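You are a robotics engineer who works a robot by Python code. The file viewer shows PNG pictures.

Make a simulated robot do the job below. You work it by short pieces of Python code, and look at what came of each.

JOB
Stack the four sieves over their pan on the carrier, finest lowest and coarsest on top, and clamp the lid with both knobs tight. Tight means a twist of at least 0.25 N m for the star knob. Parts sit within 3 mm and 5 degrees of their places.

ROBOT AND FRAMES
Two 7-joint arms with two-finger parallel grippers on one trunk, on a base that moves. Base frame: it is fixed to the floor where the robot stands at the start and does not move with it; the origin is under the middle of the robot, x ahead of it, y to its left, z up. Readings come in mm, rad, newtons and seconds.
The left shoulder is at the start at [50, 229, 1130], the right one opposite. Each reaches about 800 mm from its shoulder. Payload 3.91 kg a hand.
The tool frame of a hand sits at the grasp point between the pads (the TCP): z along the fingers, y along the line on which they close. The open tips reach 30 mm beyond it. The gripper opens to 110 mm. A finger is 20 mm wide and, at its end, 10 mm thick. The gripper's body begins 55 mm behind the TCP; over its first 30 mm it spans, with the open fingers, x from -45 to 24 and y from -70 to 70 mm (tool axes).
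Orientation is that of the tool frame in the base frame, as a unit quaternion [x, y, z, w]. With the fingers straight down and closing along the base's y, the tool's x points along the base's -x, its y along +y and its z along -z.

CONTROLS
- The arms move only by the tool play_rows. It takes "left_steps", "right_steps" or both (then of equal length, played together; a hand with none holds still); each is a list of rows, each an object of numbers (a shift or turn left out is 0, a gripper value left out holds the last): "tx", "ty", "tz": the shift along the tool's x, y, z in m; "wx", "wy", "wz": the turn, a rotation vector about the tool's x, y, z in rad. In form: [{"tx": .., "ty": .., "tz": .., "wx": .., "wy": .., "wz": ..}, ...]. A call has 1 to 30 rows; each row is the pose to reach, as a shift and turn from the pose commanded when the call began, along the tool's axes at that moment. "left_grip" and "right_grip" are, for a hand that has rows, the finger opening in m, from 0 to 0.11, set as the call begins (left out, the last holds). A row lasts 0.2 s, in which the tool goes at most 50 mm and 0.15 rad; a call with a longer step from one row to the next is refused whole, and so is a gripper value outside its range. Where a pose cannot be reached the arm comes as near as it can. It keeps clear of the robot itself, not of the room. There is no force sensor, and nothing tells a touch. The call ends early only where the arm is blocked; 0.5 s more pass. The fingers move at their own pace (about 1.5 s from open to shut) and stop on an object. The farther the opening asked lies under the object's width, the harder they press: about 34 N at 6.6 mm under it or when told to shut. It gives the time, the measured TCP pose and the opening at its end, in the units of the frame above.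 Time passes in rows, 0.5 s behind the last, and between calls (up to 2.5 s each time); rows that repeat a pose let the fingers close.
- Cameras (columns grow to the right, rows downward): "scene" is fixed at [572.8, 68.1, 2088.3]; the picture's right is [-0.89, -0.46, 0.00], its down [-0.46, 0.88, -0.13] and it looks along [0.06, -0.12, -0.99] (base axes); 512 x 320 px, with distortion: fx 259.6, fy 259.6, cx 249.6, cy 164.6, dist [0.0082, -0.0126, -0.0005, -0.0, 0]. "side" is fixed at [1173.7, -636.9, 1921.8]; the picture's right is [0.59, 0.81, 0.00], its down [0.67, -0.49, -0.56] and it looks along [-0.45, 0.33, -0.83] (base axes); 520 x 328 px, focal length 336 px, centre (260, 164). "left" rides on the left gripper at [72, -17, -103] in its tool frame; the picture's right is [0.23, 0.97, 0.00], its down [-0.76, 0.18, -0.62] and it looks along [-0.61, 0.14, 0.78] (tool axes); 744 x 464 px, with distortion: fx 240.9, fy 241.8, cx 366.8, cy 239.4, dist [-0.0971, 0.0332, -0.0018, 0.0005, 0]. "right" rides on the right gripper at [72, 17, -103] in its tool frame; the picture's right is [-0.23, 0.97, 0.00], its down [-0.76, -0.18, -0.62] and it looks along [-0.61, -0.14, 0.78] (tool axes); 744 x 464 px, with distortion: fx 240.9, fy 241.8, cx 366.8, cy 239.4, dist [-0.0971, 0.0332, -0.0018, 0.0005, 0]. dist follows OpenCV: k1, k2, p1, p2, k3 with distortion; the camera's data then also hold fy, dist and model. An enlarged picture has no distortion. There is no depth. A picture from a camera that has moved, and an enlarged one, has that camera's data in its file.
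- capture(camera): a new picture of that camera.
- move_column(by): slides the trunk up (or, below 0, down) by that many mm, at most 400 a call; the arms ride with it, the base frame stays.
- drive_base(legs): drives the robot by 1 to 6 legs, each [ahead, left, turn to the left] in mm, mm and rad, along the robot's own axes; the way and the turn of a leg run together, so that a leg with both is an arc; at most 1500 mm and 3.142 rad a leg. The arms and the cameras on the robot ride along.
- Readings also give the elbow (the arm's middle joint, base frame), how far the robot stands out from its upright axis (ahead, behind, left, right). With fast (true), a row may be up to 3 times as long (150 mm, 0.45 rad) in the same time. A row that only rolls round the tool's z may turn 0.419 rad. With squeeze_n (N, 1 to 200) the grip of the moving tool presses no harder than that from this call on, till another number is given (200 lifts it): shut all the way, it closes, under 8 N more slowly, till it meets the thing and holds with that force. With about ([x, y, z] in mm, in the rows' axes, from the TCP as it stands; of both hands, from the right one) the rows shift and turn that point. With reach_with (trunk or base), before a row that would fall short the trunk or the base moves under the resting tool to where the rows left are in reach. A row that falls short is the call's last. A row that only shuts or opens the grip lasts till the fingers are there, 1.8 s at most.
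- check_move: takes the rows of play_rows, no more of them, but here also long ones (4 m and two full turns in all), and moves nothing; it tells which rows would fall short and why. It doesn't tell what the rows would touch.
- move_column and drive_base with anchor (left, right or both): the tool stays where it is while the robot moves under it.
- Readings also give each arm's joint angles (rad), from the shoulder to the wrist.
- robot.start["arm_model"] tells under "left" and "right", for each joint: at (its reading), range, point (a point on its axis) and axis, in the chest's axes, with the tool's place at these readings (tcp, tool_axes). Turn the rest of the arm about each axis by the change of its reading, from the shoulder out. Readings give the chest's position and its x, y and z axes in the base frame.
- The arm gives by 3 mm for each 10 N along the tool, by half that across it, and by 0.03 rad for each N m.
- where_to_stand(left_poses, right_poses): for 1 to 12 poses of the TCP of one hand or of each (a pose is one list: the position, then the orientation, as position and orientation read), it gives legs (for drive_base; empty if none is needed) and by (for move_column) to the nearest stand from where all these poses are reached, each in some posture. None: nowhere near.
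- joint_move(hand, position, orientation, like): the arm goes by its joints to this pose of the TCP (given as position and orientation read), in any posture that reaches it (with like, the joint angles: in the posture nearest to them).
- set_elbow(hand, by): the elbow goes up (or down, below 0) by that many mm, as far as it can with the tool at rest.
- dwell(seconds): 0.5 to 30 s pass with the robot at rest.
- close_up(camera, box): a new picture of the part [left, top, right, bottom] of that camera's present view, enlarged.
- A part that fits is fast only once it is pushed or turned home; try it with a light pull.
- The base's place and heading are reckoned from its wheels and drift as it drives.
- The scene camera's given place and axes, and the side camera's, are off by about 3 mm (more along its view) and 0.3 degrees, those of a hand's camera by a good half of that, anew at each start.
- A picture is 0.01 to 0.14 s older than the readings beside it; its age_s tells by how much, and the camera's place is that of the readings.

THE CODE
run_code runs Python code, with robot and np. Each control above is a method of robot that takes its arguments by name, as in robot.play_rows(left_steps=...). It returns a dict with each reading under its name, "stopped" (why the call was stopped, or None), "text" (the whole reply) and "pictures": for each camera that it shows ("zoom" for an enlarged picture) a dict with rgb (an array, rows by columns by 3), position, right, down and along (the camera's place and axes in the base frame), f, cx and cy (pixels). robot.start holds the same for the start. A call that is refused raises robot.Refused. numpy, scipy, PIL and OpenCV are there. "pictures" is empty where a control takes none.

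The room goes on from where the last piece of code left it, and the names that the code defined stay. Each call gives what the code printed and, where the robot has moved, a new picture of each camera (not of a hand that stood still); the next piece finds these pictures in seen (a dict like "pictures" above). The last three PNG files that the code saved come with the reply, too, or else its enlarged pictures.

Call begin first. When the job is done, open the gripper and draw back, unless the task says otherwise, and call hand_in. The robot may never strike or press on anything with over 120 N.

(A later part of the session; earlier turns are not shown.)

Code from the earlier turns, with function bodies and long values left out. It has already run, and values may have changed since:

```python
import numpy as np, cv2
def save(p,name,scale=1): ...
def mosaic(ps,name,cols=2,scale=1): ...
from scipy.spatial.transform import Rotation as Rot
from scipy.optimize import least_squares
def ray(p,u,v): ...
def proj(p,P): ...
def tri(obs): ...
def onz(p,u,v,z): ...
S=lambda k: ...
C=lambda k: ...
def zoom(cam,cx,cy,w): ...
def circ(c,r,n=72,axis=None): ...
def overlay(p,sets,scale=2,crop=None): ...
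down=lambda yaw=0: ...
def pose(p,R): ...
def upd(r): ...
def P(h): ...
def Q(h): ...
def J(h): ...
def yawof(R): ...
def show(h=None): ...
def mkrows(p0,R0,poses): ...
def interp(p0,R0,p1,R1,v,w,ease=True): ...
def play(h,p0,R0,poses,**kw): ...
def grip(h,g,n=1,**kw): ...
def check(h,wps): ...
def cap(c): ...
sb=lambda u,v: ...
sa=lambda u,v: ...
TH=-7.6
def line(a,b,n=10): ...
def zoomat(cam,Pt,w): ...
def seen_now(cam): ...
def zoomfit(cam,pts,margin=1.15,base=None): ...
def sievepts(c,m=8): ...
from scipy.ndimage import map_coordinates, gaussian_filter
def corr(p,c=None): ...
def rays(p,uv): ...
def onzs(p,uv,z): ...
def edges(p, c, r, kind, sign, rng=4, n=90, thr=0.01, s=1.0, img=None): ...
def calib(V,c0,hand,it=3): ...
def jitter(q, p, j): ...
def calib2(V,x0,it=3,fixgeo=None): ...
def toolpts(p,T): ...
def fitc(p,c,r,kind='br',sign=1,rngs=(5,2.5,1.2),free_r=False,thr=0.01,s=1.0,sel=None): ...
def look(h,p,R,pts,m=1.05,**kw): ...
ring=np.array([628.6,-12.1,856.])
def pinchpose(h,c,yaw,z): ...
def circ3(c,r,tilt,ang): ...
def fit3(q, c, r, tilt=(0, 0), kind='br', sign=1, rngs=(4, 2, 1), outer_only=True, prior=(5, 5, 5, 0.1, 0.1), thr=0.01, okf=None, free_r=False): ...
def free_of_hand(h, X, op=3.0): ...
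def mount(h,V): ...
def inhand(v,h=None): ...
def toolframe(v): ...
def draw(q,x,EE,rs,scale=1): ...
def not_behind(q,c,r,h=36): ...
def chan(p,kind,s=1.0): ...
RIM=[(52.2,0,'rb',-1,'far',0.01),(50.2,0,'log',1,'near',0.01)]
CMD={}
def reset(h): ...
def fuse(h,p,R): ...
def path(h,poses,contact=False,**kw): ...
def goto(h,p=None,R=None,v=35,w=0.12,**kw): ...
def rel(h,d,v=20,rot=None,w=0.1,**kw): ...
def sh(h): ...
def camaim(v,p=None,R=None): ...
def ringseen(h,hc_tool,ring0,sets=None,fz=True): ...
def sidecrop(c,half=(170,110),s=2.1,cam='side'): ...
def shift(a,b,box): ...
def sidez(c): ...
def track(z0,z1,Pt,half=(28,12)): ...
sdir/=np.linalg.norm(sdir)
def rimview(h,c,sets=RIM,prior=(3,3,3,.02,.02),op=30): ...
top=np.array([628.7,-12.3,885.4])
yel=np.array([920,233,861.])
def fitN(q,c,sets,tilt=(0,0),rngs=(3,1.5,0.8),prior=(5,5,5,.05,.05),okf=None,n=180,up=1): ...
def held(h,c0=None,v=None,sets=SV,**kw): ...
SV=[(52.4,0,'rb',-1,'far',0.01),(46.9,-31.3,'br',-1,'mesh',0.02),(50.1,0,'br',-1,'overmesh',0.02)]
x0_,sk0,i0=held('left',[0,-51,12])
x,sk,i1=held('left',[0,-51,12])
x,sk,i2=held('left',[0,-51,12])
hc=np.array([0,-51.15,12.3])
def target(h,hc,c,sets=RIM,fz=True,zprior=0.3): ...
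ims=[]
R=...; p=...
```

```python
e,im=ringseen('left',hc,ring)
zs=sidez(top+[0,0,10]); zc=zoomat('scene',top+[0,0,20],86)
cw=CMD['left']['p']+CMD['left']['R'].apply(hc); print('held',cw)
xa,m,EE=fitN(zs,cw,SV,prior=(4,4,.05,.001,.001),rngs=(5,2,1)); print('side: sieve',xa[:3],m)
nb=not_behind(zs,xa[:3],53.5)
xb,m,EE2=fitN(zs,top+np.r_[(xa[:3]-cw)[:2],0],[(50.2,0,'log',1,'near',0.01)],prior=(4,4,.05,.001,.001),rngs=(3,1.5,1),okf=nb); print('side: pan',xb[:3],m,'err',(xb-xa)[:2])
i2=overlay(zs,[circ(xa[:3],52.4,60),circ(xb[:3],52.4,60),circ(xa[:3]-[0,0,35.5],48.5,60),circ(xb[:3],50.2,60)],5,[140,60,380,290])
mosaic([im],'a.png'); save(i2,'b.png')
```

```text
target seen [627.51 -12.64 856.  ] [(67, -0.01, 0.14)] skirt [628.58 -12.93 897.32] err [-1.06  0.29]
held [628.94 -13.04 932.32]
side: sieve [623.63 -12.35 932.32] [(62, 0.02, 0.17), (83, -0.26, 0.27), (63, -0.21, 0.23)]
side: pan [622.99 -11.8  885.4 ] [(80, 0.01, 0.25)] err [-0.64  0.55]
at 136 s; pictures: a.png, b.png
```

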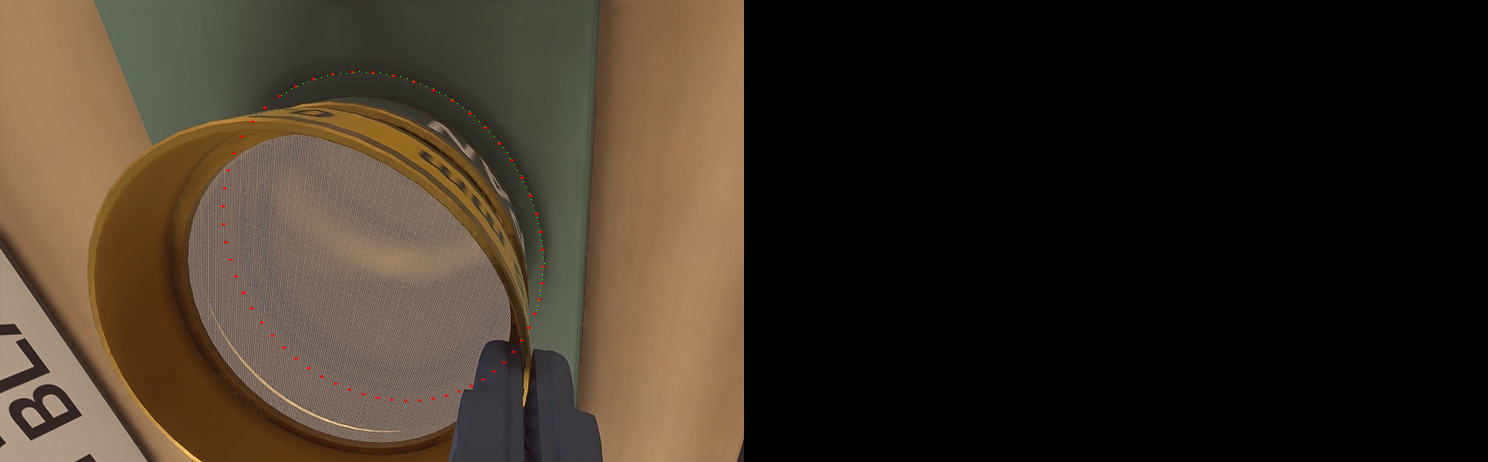

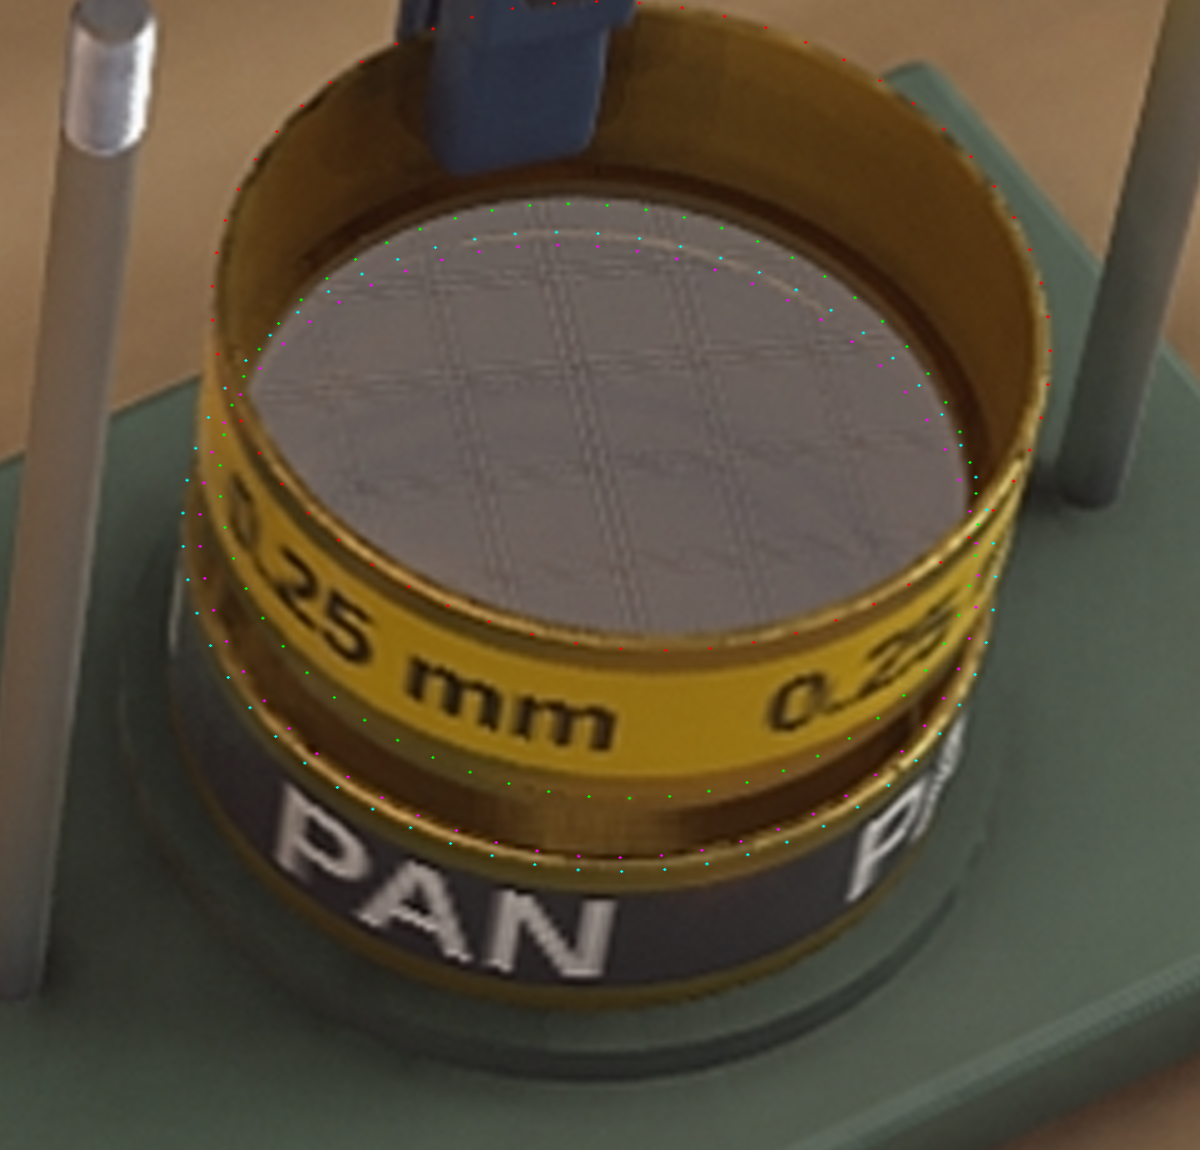

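```python
def lower(h,hc,steps,e=(0,0),stopat=2):
    cw=lambda:CMD[h]['p']+CMD[h]['R'].apply(hc)
    cz=cw()-[0,0,22]; z0=sidez(cz); n=0; off=np.array([-5,1,0])
    for i,dz in enumerate(steps):
        lab=cw()+off+52*sdir-[0,0,13]
        rel(h,[e[0] if i==0 else 0,e[1] if i==0 else 0,-dz],v=3,contact=True); z1=sidez(cz)
        mv=track(z0,z1,lab,(30,10)); z0=z1
        print('aim z %.1f rim z %.1f'%(CMD[h]['p'][2],cw()[2]),'read-aim',P(h)-CMD[h]['p'],'asked',-dz,'moved',mv)
        if -mv[0]<0.4*dz:
            n+=1
            if n>=stopat: break
lower('left',hc,[5,4,2,2,2,2,1.5,1.5,1.5,1.5],(-0.55,0.1))
save(sidecrop(top+[0,0,10]),'a.png',1.5)
```

```text
aim z 939.6 rim z 927.3 read-aim [ 0.43 -0.74 -0.89] asked -5 moved (-4.37, -0.15)
aim z 935.6 rim z 923.3 read-aim [-0.17 -0.04 -1.09] asked -4 moved (-4.11, 0.19)
aim z 933.6 rim z 921.3 read-aim [ 1.83 -0.14 -0.69] asked -2 moved (-1.41, -0.14)
aim z 931.6 rim z 919.3 read-aim [ 0.23 -0.64 -1.19] asked -2 moved (-2.19, -0.1)
aim z 929.6 rim z 917.3 read-aim [ 0.23  0.46 -0.49] asked -2 moved (-0.91, 0.14)
aim z 927.6 rim z 915.3 read-aim [0.23 0.46 1.51] asked -2 moved (-0.05, -0.08)
aim z 926.1 rim z 913.8 read-aim [0.23 0.46 3.01] asked -1.5 moved (0.05, 0.01)
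at 140 s; pictures: scene, left, side, a.png
```

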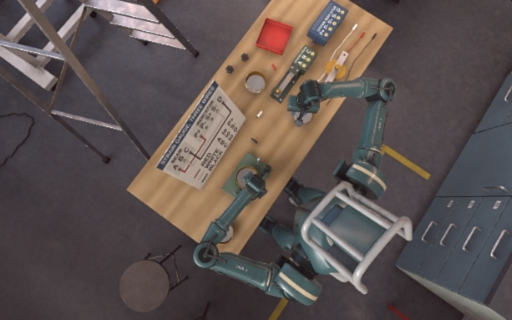

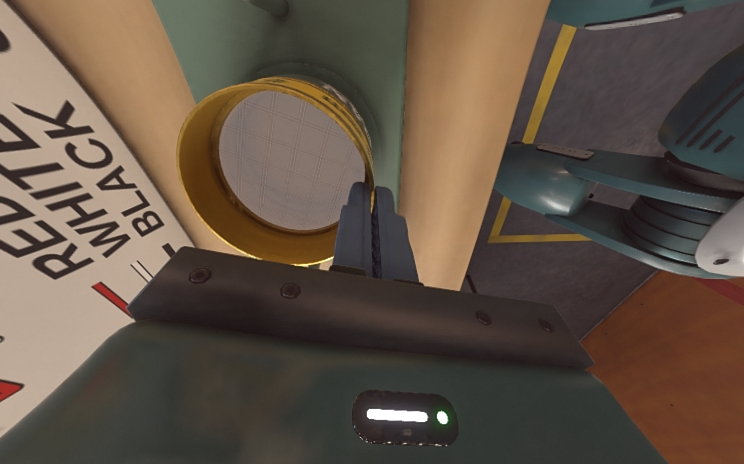

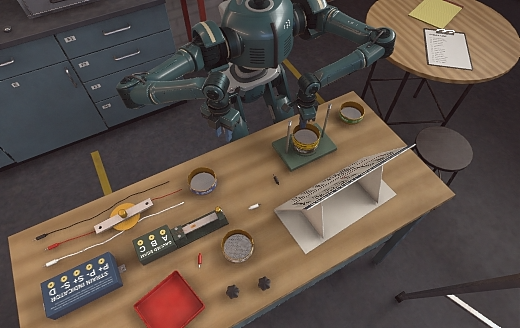

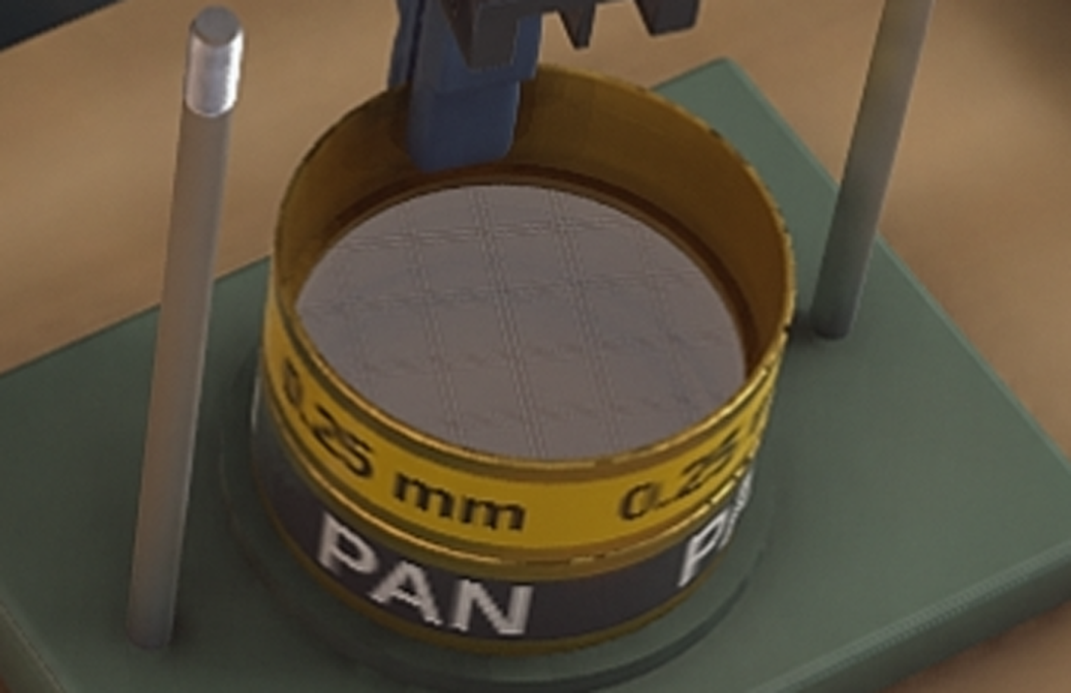

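```python
rel('left',[0,0,2.7],v=2,contact=True); print(grip('left',30))
rel('left',[0,0,40],v=12); sh('left')
x,q,i0=rimview('left',[628.3,-13,916.5],SV); topL=x[:3].copy()
i1=sidecrop(top+[0,0,10])
goto('left',[582,7,1095],v=25); 
x,q,_=rimview('left',topL,SV)
green=np.array([616.3,261.85,861.7])
p,R=pinchpose('left',green,50,1095); goto('left',p,R)
p,R=pinchpose('left',green,50,910); print(check('left',[(p,R),([p[0],p[1],873],R)])); goto('left',p,R,v=25); sh('left'); show('left')
x,q,i2=rimview('left',green,SV)
mosaic([i0,i1,i2],'a.png')
```

```text
30.1
left aim [580.92   6.32 968.77] read-aim [-0.82 -1.42 -0.07] ypr [67.39  0.06 -0.04] drot [ 0.04 -0.14  0.02] open 30.1
rim [629.23 -13.01 918.96] [0.3  0.87] [(99, 0.09, 0.19), (101, -0.1, 0.11), (24, 0.14, 0.14)]
rim [628.5  -12.38 918.23] [-0.41  1.19] [(126, 0.01, 0.09), (146, -0.03, 0.08)]
every row is in reach
left aim [582.64 299.61 909.43] read-aim [ 0.66  0.09 -0.53] ypr [42.38 -0.03 -0.01] drot [ 0.03 -0.08 -0.04] open 30.1
left [583.3 299.7 908.9] ypr [42.35 -0.11 -0.04] open 30.1 J [ 1.45  1.42 -1.66  2.34 -1.74  1.43 -1.34] elb [ 419.3  547.4 1142.8]
rim [615.95 262.29 862.17] [0.07 0.63] [(100, -0.01, 0.2), (103, -0.03, 0.2), (23, 0.13, 0.13)]
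at 150 s; pictures: scene, left, side, a.png
```

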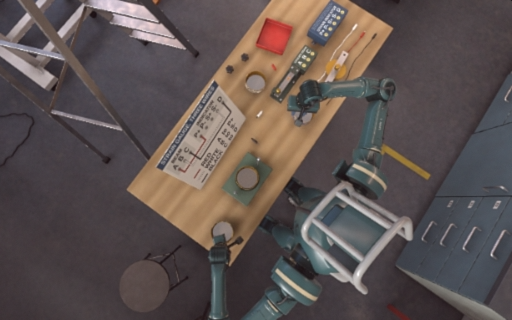

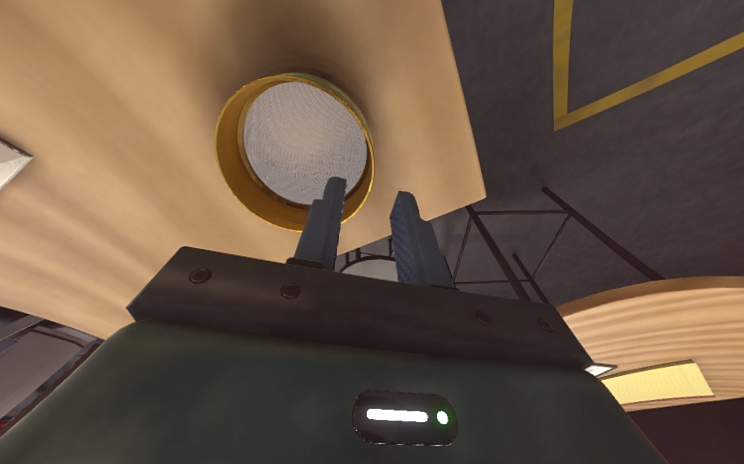

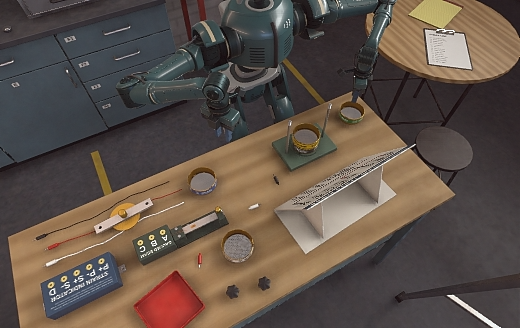

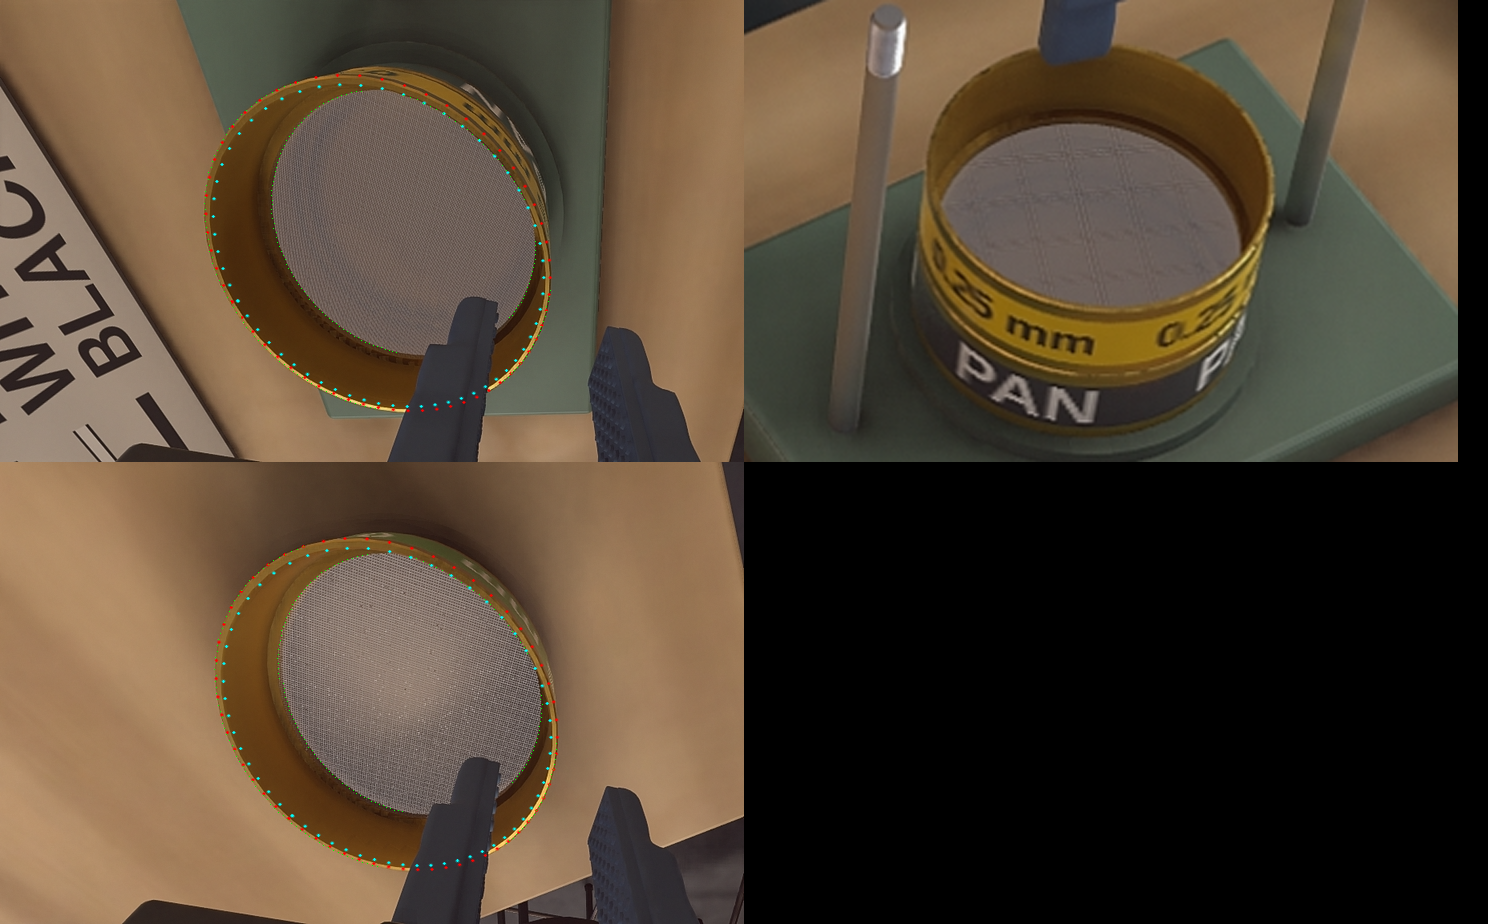

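```python
green[:2]=[616.1,262.1]
p,R=pinchpose('left',green,50,873.8); goto('left',p,R,v=10); sh('left')
TP=dict(prior=(1,0.7,1.5,.01,.01),rngs=(1.5,1,0.7))
print(grip('left',0)); held('left',[0,-51,12],**TP)
rel('left',[0,0,25],v=10); sh('left'); x,sk,i1=held('left',[0,-51,12.3],**TP)
goto('left',[590,290,1115],v=30)
topL=np.array([628.5,-12.8,917.5])
p,R=pinchpose('left',topL,75,1115); goto('left',p,R,v=30); sh('left')
ims=[i1]
for z in (1040,1005):
    p,R=pinchpose('left',topL,75,z); goto('left',p,R,v=15); sh('left'); e,im=target('left',hc,topL,zprior=0.05); ims.append(im)
p,R=pinchpose('left',topL,75,977); goto('left',p,R,v=10); sh('left')
e,im=ringseen('left',hc,ring)
def sidealign(h,hc,c):
    zs=sidez(c+[0,0,10]); cw=CMD[h]['p']+CMD[h]['R'].apply(hc)
    xa,m1,EE=fitN(zs,cw+[-5.3,0.7,0],SV,prior=(4,4,.05,.001,.001),rngs=(4,2,1))
    nb=not_behind(zs,xa[:3],53.5)
    xb,m,EE2=fitN(zs,c+np.r_[(xa[:3]-cw)[:2],0],[(50.2,0,'log',1,'near',0.01)],prior=(4,4,.05,.001,.001),rngs=(2.5,1.5,1),okf=nb); print('side: held',xa[:3],'target',xb[:3],m,'err',(xb-xa)[:2])
    u,v=proj(zs,c+[-5,0,10])[0]
    return overlay(zs,[circ(xa[:3],52.4,60),circ(xb[:3],52.4,60)],2,[u-150,v-115,u+150,v+115])
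ims.append(sidealign('left',hc,topL))
mosaic(ims,'a.png')
```

```text
left aim [581.76 299.74 873.61] read-aim [ 0.14 -0.04 -0.51] ypr [42.39 -0.02 -0.01] drot [ 0.03 -0.09 -0.04] open 30.1
2.6
held centre [  0.25 -50.73  10.9 ] tilt deg [-0.2  -0.22] skirt [  0.12 -50.61  45.9 ] [(65, -0.01, 0.05), (99, 0.05, 0.11), (26, -0.01, 0.05)]
left aim [581.59 299.76 898.49] read-aim [-0.59  0.04 -0.39] ypr [42.38 -0.02  0.01] drot [ 0.08  0.05 -0.04] open 2.4
held centre [  0.35 -50.87  11.35] tilt deg [-0.29 -0.56] skirt [  0.01 -50.69  46.35] [(66, -0.06, 0.09), (99, 0.11, 0.16), (26, -0.04, 0.06)]
left aim [ 581.22    6.74 1114.25] read-aim [-0.12 -0.04 -0.45] ypr [67.46  0.12  0.03] drot [-0.19  0.15  0.11] open 2.4
left aim [ 581.49    6.22 1040.21] read-aim [ 0.11 -0.82  0.29] ypr [67.38  0.01 -0.07] drot [-0.09 -0.16 -0.06] open 2.4
target seen [627.27 -14.29 917.5 ] [(10, -0.04, 0.17), (53, 0.03, 0.1)] skirt [628.12 -13.41 992.81] err [-0.84 -0.88]
left aim [ 581.19    6.92 1005.  ] read-aim [-0.69  0.38  0.  ] ypr [67.4  -0.01 -0.03] drot [-0.03 -0.13  0.01] open 2.4
target seen [627.66 -14.26 917.5 ] [(6, -0.62, 0.62), (49, 0.01, 0.12)] skirt [628.06 -12.4  957.9 ] err [-0.39 -1.87]
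left aim [581.51   6.65 976.91] read-aim [ 0.39 -0.65 -0.41] ypr [67.4  -0.   -0.02] drot [-0.03 -0.14  0.01] open 2.4
target seen [626.99 -13.37 856.  ] [(70, -0.04, 0.14)] skirt [628.44 -12.77 929.75] err [-1.45 -0.6 ]
side: held [623.48 -11.67 964.75] target [623.57 -11.95 917.5 ] [(63, -0.02, 0.1)] err [ 0.09 -0.28]
at 162 s; pictures: scene, left, side, a.png
```

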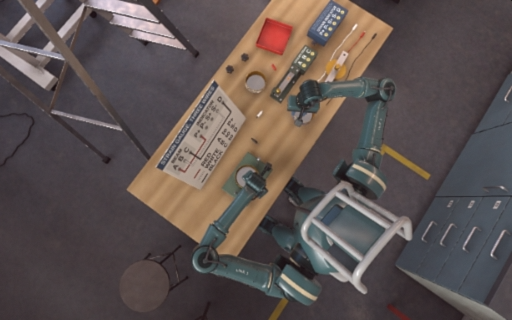

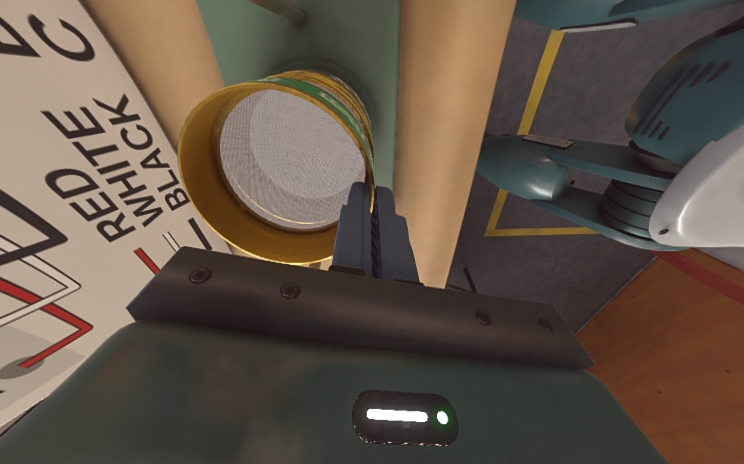

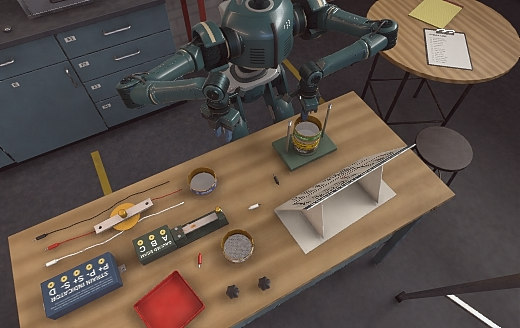

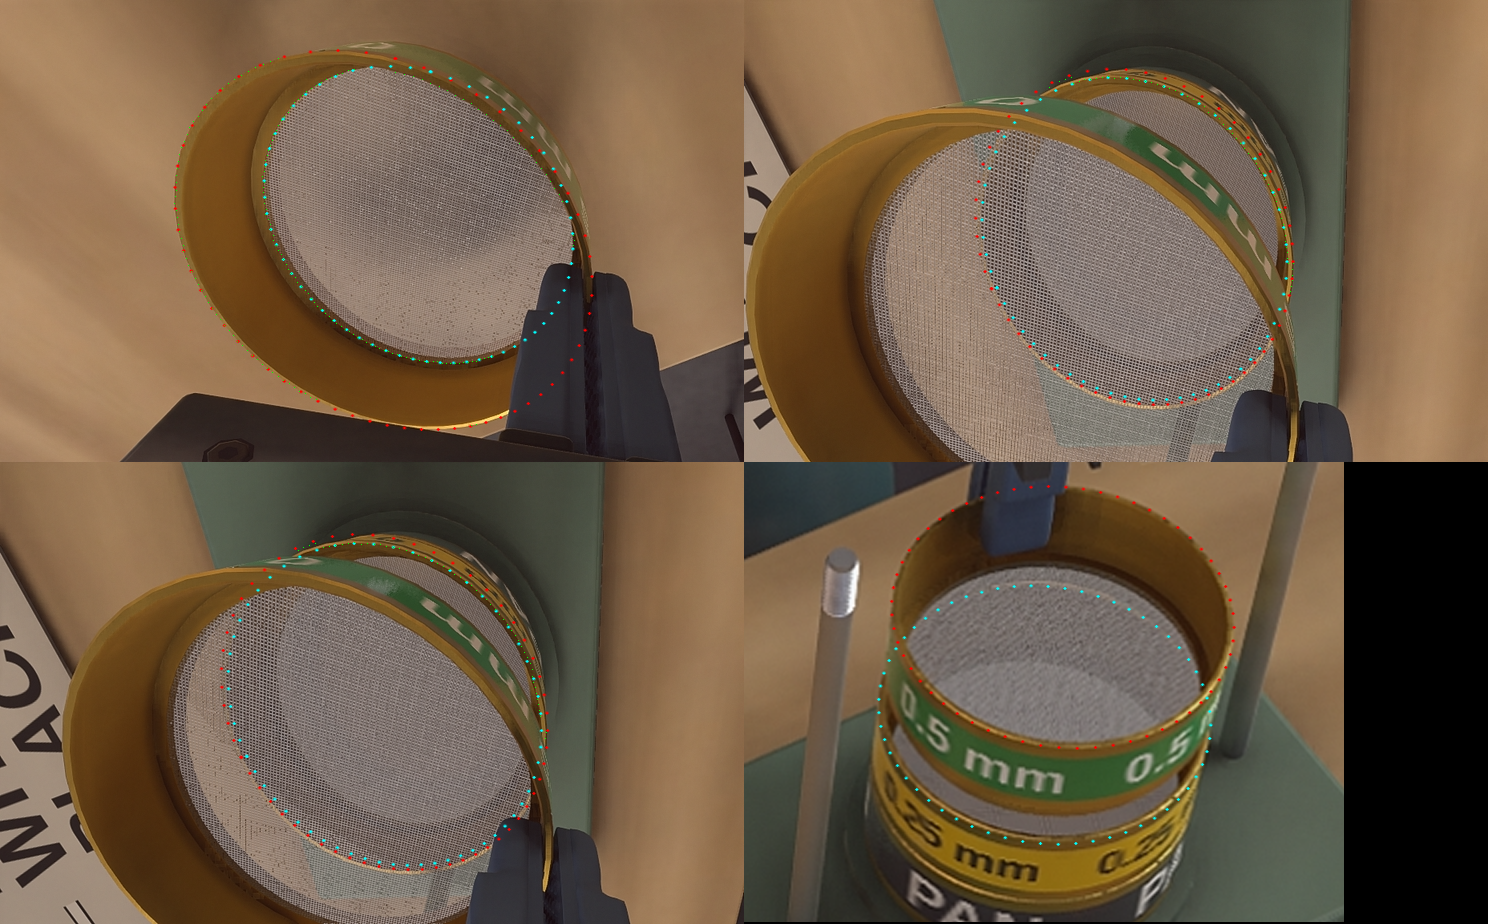

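```python
hc=np.array([0.1,-51.0,11.5])
lower('left',hc,[5,4,2,2,2,2,1.5,1.5,1.5,1.5],(-0.4,-0.5))
save(sidecrop(topL+[0,0,10]),'a.png',1.5)
```

```text
aim z 972.0 rim z 960.6 read-aim [ 0.94 -0.22 -0.03] asked -5 moved (-6.1, -0.96)
aim z 968.0 rim z 956.6 read-aim [ 0.54 -1.32 -0.03] asked -4 moved (-3.21, -0.99)
aim z 966.0 rim z 954.6 read-aim [ 0.54 -0.32  0.37] asked -2 moved (-2.43, 1.11)
aim z 964.0 rim z 952.6 read-aim [ 1.44 -2.02 -0.43] asked -2 moved (-2.21, -0.26)
aim z 962.0 rim z 950.6 read-aim [ 0.64 -0.52  0.67] asked -2 moved (-1.02, 0.1)
aim z 960.0 rim z 948.6 read-aim [ 0.54 -0.52  2.47] asked -2 moved (-0.03, -0.0)
aim z 958.5 rim z 947.1 read-aim [ 0.54 -0.52  3.87] asked -1.5 moved (0.01, -0.02)
at 166 s; pictures: scene, left, side, a.png
```

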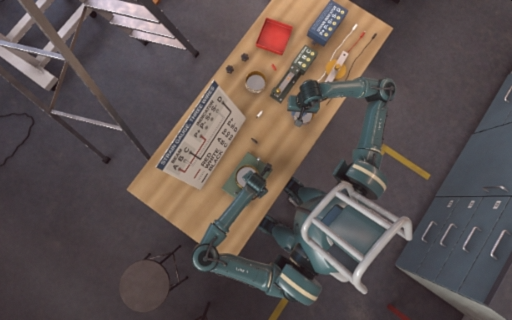

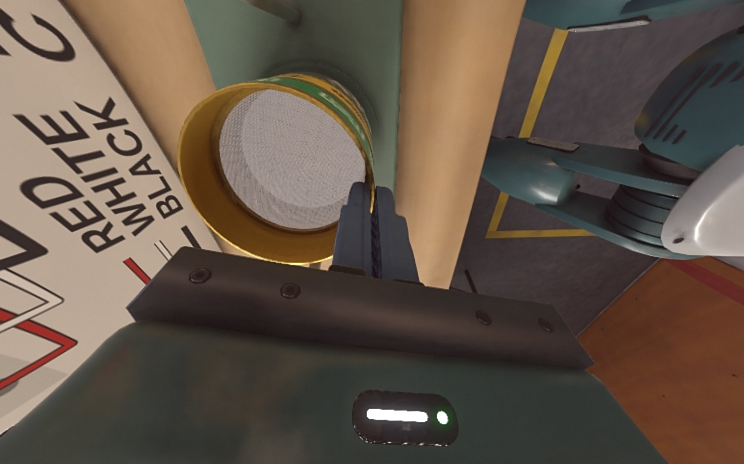

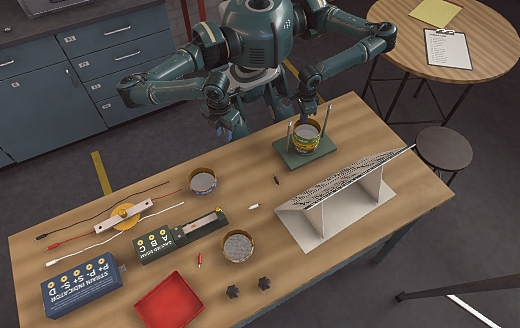

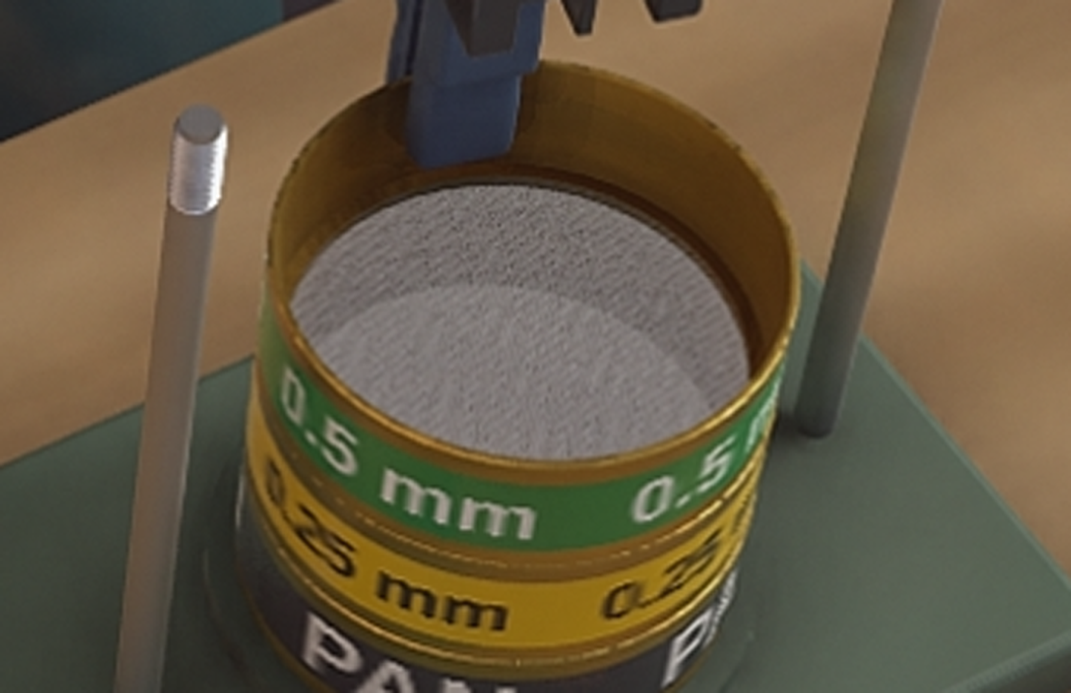

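```python
rel('left',[0,0,3.2],v=2,contact=True); print(grip('left',30))
rel('left',[0,0,40],v=12); sh('left')
x,q,i0=rimview('left',[628.5,-13,950.5],SV)
goto('left',[582,7,1100],v=25); goto('left',[590,300,1100],down(TH+50))
blue=np.array([530.8,-428.0,860.5])
p,R=pinchpose('right',blue,-60,910); print(check('right',[([p[0],p[1],1000],R),(p,R),([p[0],p[1],873],R)]))
goto('right',[p[0],p[1],1000],R); goto('right',p,R,v=25); sh('right'); show('right')
x,q,i2=rimview('right',blue,SV)
mosaic([i0,i2],'a.png')
```

```text
29.9
left aim [ 581.1     6.04 1001.87] read-aim [-0.2  -0.54  0.43] ypr [67.4  -0.02 -0.04] drot [-0.04 -0.11  0.01] open 29.9
rim [628.02 -14.   950.45] [0.17 0.83] [(101, 0.04, 0.18), (103, -0.08, 0.11), (22, 0.17, 0.17)]
every row is in reach
right aim [ 483.71 -448.11  910.73] read-aim [ 0.09 -1.09  1.17] ypr [-67.58   0.01   0.02] drot [ 0.07 -0.05  0.07] open 29.8
right [ 483.8 -449.2  911.9] ypr [-67.51   0.06   0.1 ] open 29.8 J [ 1.41  1.7  -1.59  2.08 -1.64  1.41 -1.71] elb [ 192.7 -501.3 1150. ]
rim [ 530.21 -428.17  859.13] [-0.4  -0.11] [(102, -0.07, 0.08), (106, 0.4, 0.44), (20, -0.05, 0.05)]
at 176 s; pictures: scene, right, left, side, a.png
```

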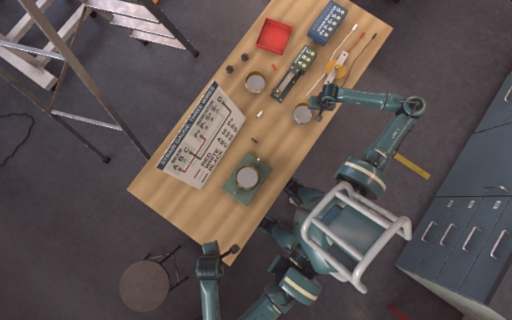

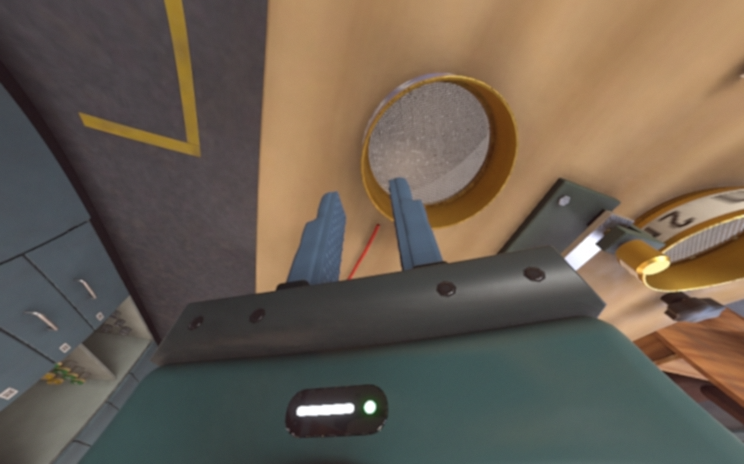

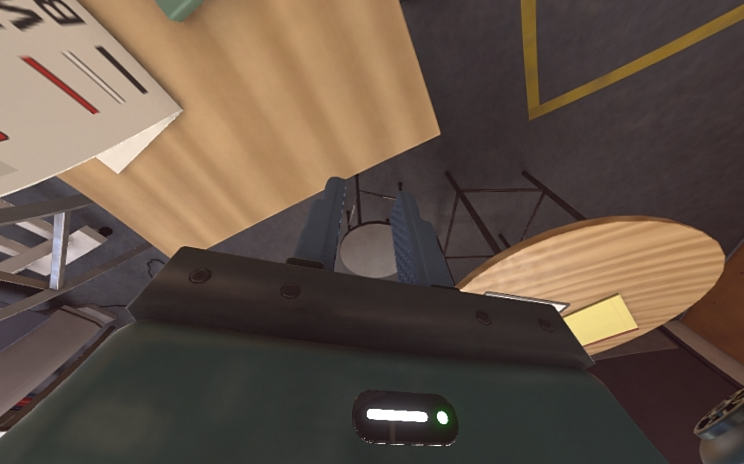

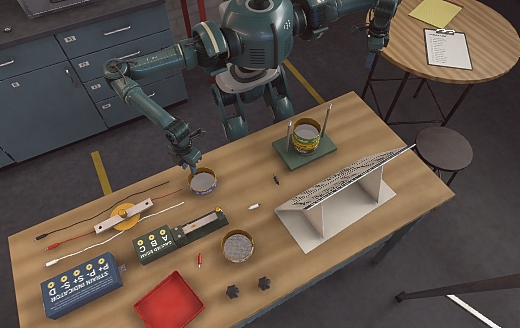

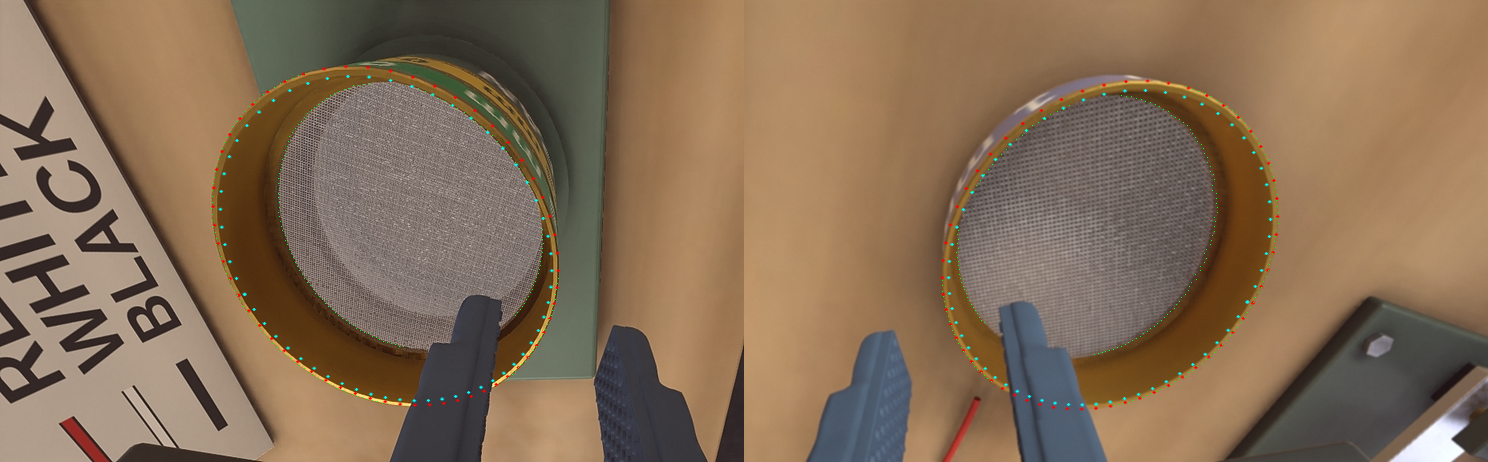

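```python
blue[:2]=[530.5,-428.1]
p,R=pinchpose('right',blue,-60,872.3); goto('right',p,R,v=10); sh('right')
print(grip('right',0)); held('right',[0,51,12],**TP)
rel('right',[0,0,25],v=10); sh('right'); x,sk,i1=held('right',[0,51,12.3],**TP)
hc=x[:3].copy()
goto('right',[500,-400,1110],v=30)
topR=np.array([628.7,-12.4,949.3])
p,R=pinchpose('right',topR,-75,1110); goto('right',p,R,v=30); sh('right')
ims=[i1]
for z in (1070,1037):
    p,R=pinchpose('right',topR,-75,z); goto('right',p,R,v=15); sh('right'); e,im=target('right',hc,topR,zprior=0.05); ims.append(im)
p,R=pinchpose('right',topR,-75,1008); goto('right',p,R,v=10); sh('right')
e,im=ringseen('right',hc,ring)
ims.append(sidealign('right',hc,topR))
mosaic(ims,'a.png')
```

```text
right aim [ 483.48 -447.43  872.2 ] read-aim [ 0.42  0.33 -0.3 ] ypr [-67.59   0.     0.  ] drot [0.   0.   0.08] open 29.8
2.6
held centre [-0.03 50.87 11.54] tilt deg [ 0.2  -0.23] skirt [-0.18 50.75 46.54] [(63, 0.0, 0.05), (98, 0.03, 0.15), (28, -0.01, 0.08)]
right aim [ 483.67 -447.57  897.1 ] read-aim [ 0.73 -0.53 -0.4 ] ypr [-67.58  -0.    -0.03] drot [-0.11  0.19  0.01] open 2.5
held centre [-0.05 50.92 11.95] tilt deg [ 0.12 -0.39] skirt [-0.29 50.85 46.95] [(63, -0.06, 0.07), (99, 0.13, 0.17), (27, -0.03, 0.05)]
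right aim [ 578.18  -18.2  1108.34] read-aim [ 0.02  0.3  -0.64] ypr [-82.54   0.03   0.03] drot [ 0.05 -0.05  0.09] open 2.5
right aim [ 578.16  -19.37 1069.65] read-aim [ 0.04 -0.53 -0.45] ypr [-82.61  -0.07   0.02] drot [-0.17 -0.07 -0.01] open 2.5
target seen [629.21 -11.26 949.3 ] [(11, -0.6, 0.6), (49, 0.03, 0.14)] skirt [ 628.67  -12.89 1022.92] err [0.54 1.63]
right aim [ 577.89  -18.93 1036.78] read-aim [-0.69  0.13 -0.68] ypr [-82.57  -0.09   0.02] drot [-0.39 -0.16  0.12] open 2.5
target seen [629.17 -11.61 949.3 ] [(2, -0.62, 0.62), (37, -0.03, 0.08)] skirt [628.11 -12.49 989.56] err [1.06 0.88]
right aim [ 577.92  -19.05 1007.83] read-aim [-0.92 -0.35 -0.73] ypr [-82.65   0.01  -0.03] drot [ 0.06  0.21 -0.3 ] open 2.5
target seen [629.06 -11.3  856.  ] [(73, -0.03, 0.13)] skirt [628.15 -12.56 960.47] err [0.91 1.26]
side: held [622.93 -12.63 995.47] target [623.69 -12.86 949.3 ] [(59, 0.02, 0.14)] err [ 0.76 -0.23]
at 188 s; pictures: scene, right, side, a.png
```

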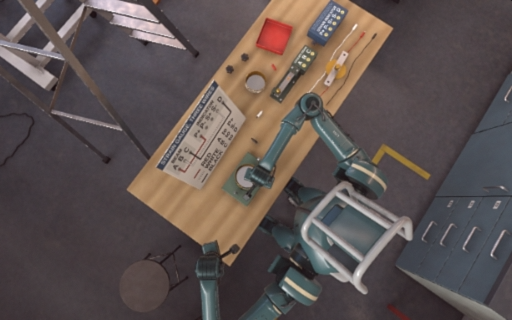

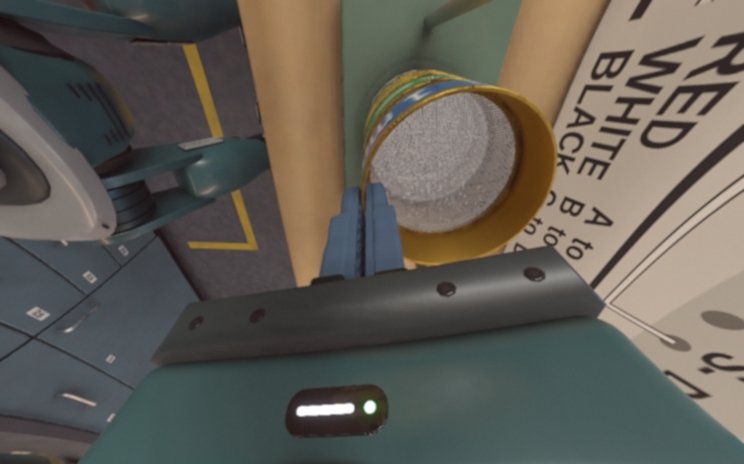

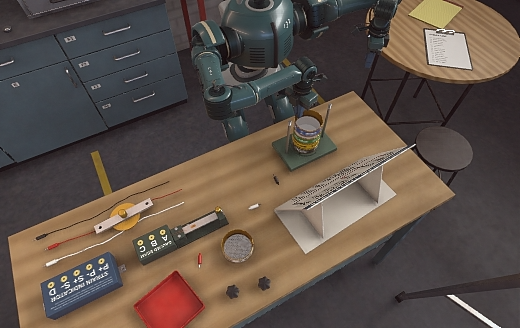

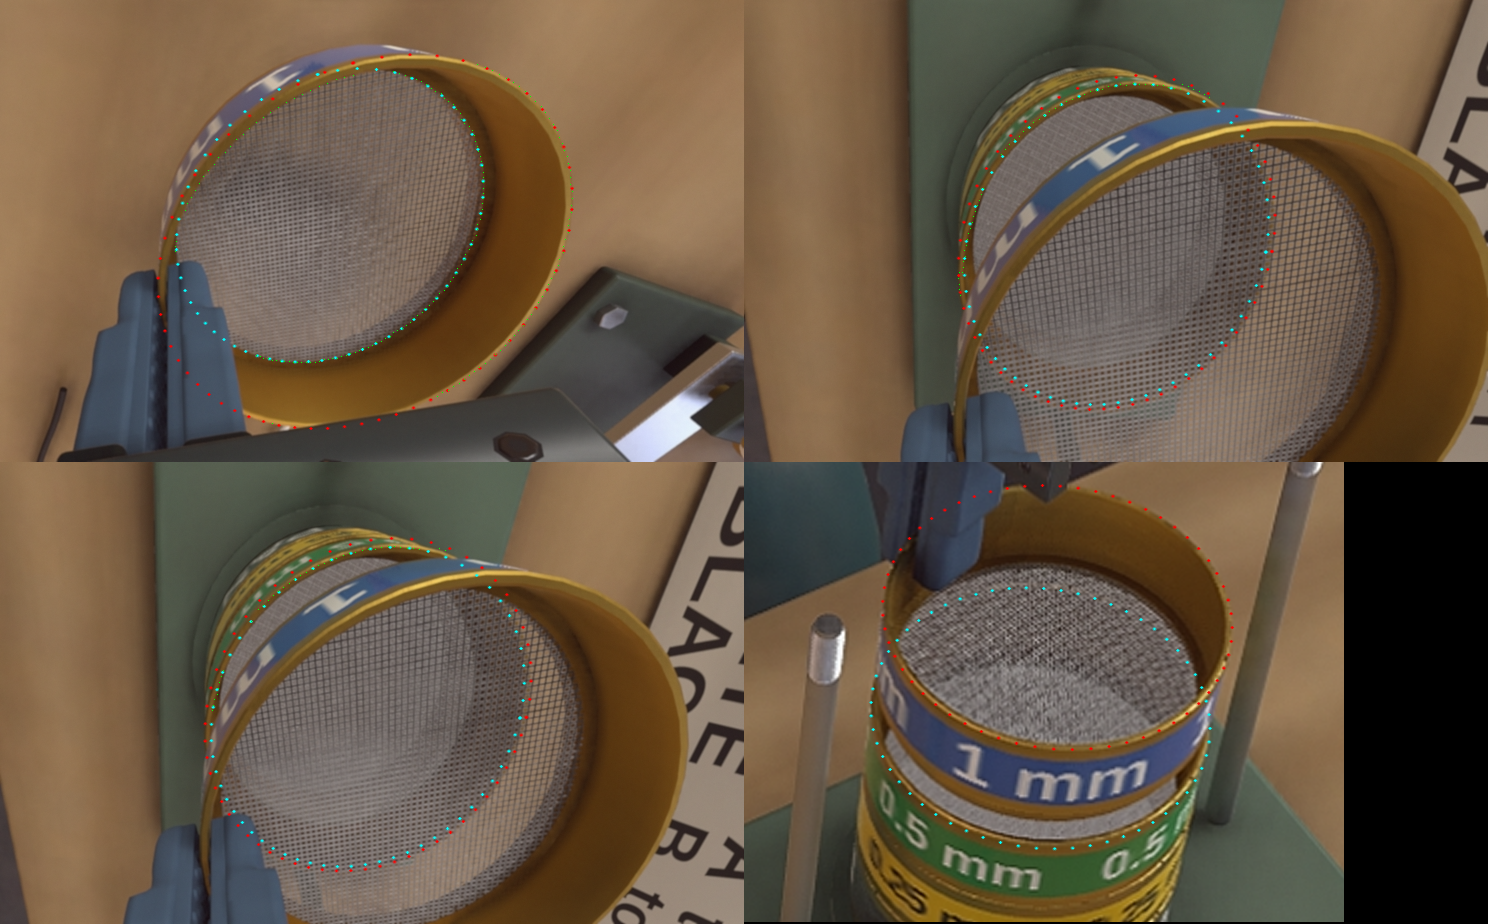

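```python
lower('right',hc,[5,4,2,2,2,2,1.5,1.5,1.5,1.5],(0.8,0.4))
save(sidecrop(topR+[0,0,10]),'a.png',1.5)
```

```text
aim z 1002.5 rim z 990.5 read-aim [0.12 0.45 0.43] asked -5 moved (-4.39, 1.07)
aim z 998.5 rim z 986.5 read-aim [ 1.12 -0.15  0.23] asked -4 moved (-4.66, 0.09)
aim z 996.5 rim z 984.5 read-aim [ 0.22 -0.55  0.33] asked -2 moved (-1.92, -0.12)
aim z 994.5 rim z 982.5 read-aim [ 0.42 -1.15  0.73] asked -2 moved (-1.74, -0.14)
aim z 992.5 rim z 980.5 read-aim [-0.38  0.45  0.83] asked -2 moved (-0.7, 0.13)
aim z 990.5 rim z 978.5 read-aim [-0.48  0.45  2.83] asked -2 moved (0.0, -0.02)
at 192 s; pictures: scene, right, side, a.png
```

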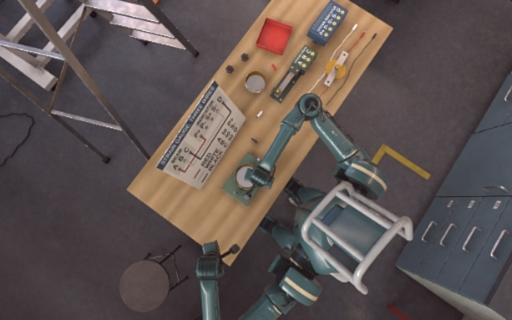

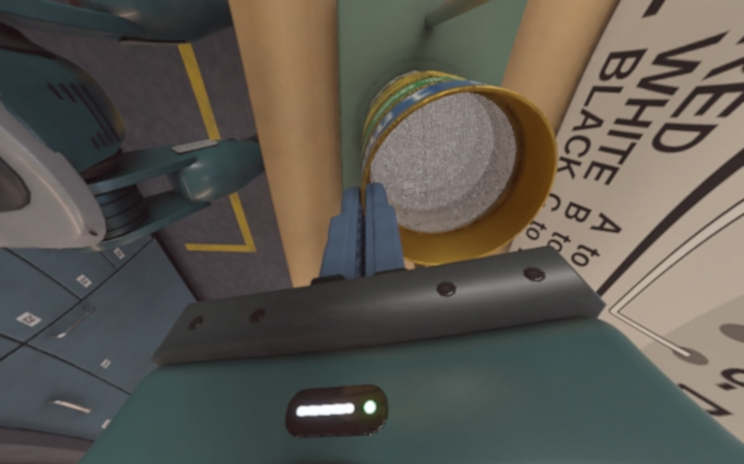

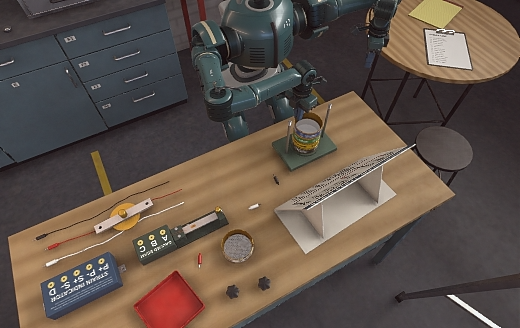

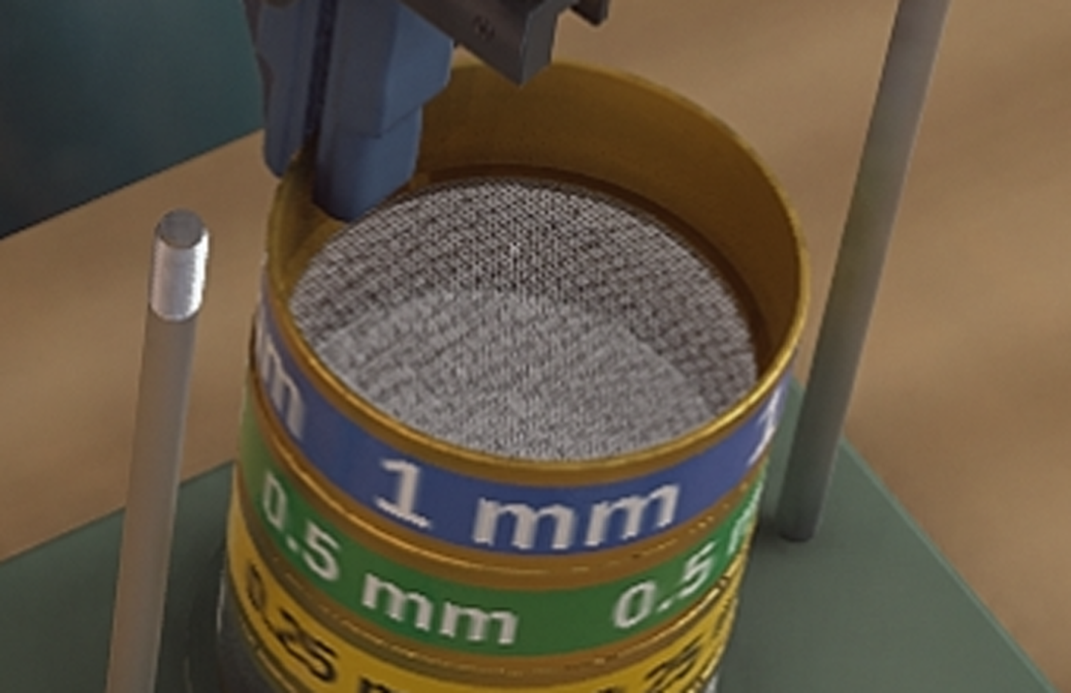

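```python
rel('right',[0,0,2.3],v=2,contact=True); print(grip('right',30))
rel('right',[0,0,40],v=12); sh('right')
x,q,i0=rimview('right',[628.7,-12.4,981.4],SV)
goto('right',[578,-19,1100],v=25); goto('right',[600,-300,1090],down(TH-65))
coarse=np.array([815.5,-463.5,860.5])
p,R=pinchpose('right',coarse,-75,940); print(check('right',[([p[0],p[1],1000],R),(p,R),([p[0],p[1],873],R)]))
goto('right',[p[0],p[1],1010],R); goto('right',p,R,v=25); sh('right'); show('right')
x,q,i2=rimview('right',coarse,SV)
mosaic([i0,i2],'a.png')
```

```text
30.8
right aim [ 579.05  -18.61 1032.96] read-aim [ 0.55 -0.19  0.64] ypr [-82.72   0.02  -0.05] drot [-0.01 -0.06 -0.23] open 30.8
rim [629.6  -12.96 980.62] [-1.18 -0.31] [(100, -0.09, 0.12), (105, 0.25, 0.28), (20, -0.11, 0.11)]
every row is in reach
right aim [ 764.55 -469.96  941.49] read-aim [-0.55  0.16  2.21] ypr [-82.53   0.02  -0.02] drot [0.06 0.07 0.23] open 30.8
right [ 764.  -469.8  943.7] ypr [-82.3    0.09  -0.08] open 30.8 J [ 1.5   0.75 -1.5   0.81 -1.62  1.55 -1.78] elb [ 464.6 -427.  1138.4]
rim [ 815.97 -464.92  858.55] [-0.55  0.18] [(98, -0.04, 0.06), (106, 0.35, 0.47), (19, -0.07, 0.1)]
at 202 s; pictures: scene, right, side, a.png
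```

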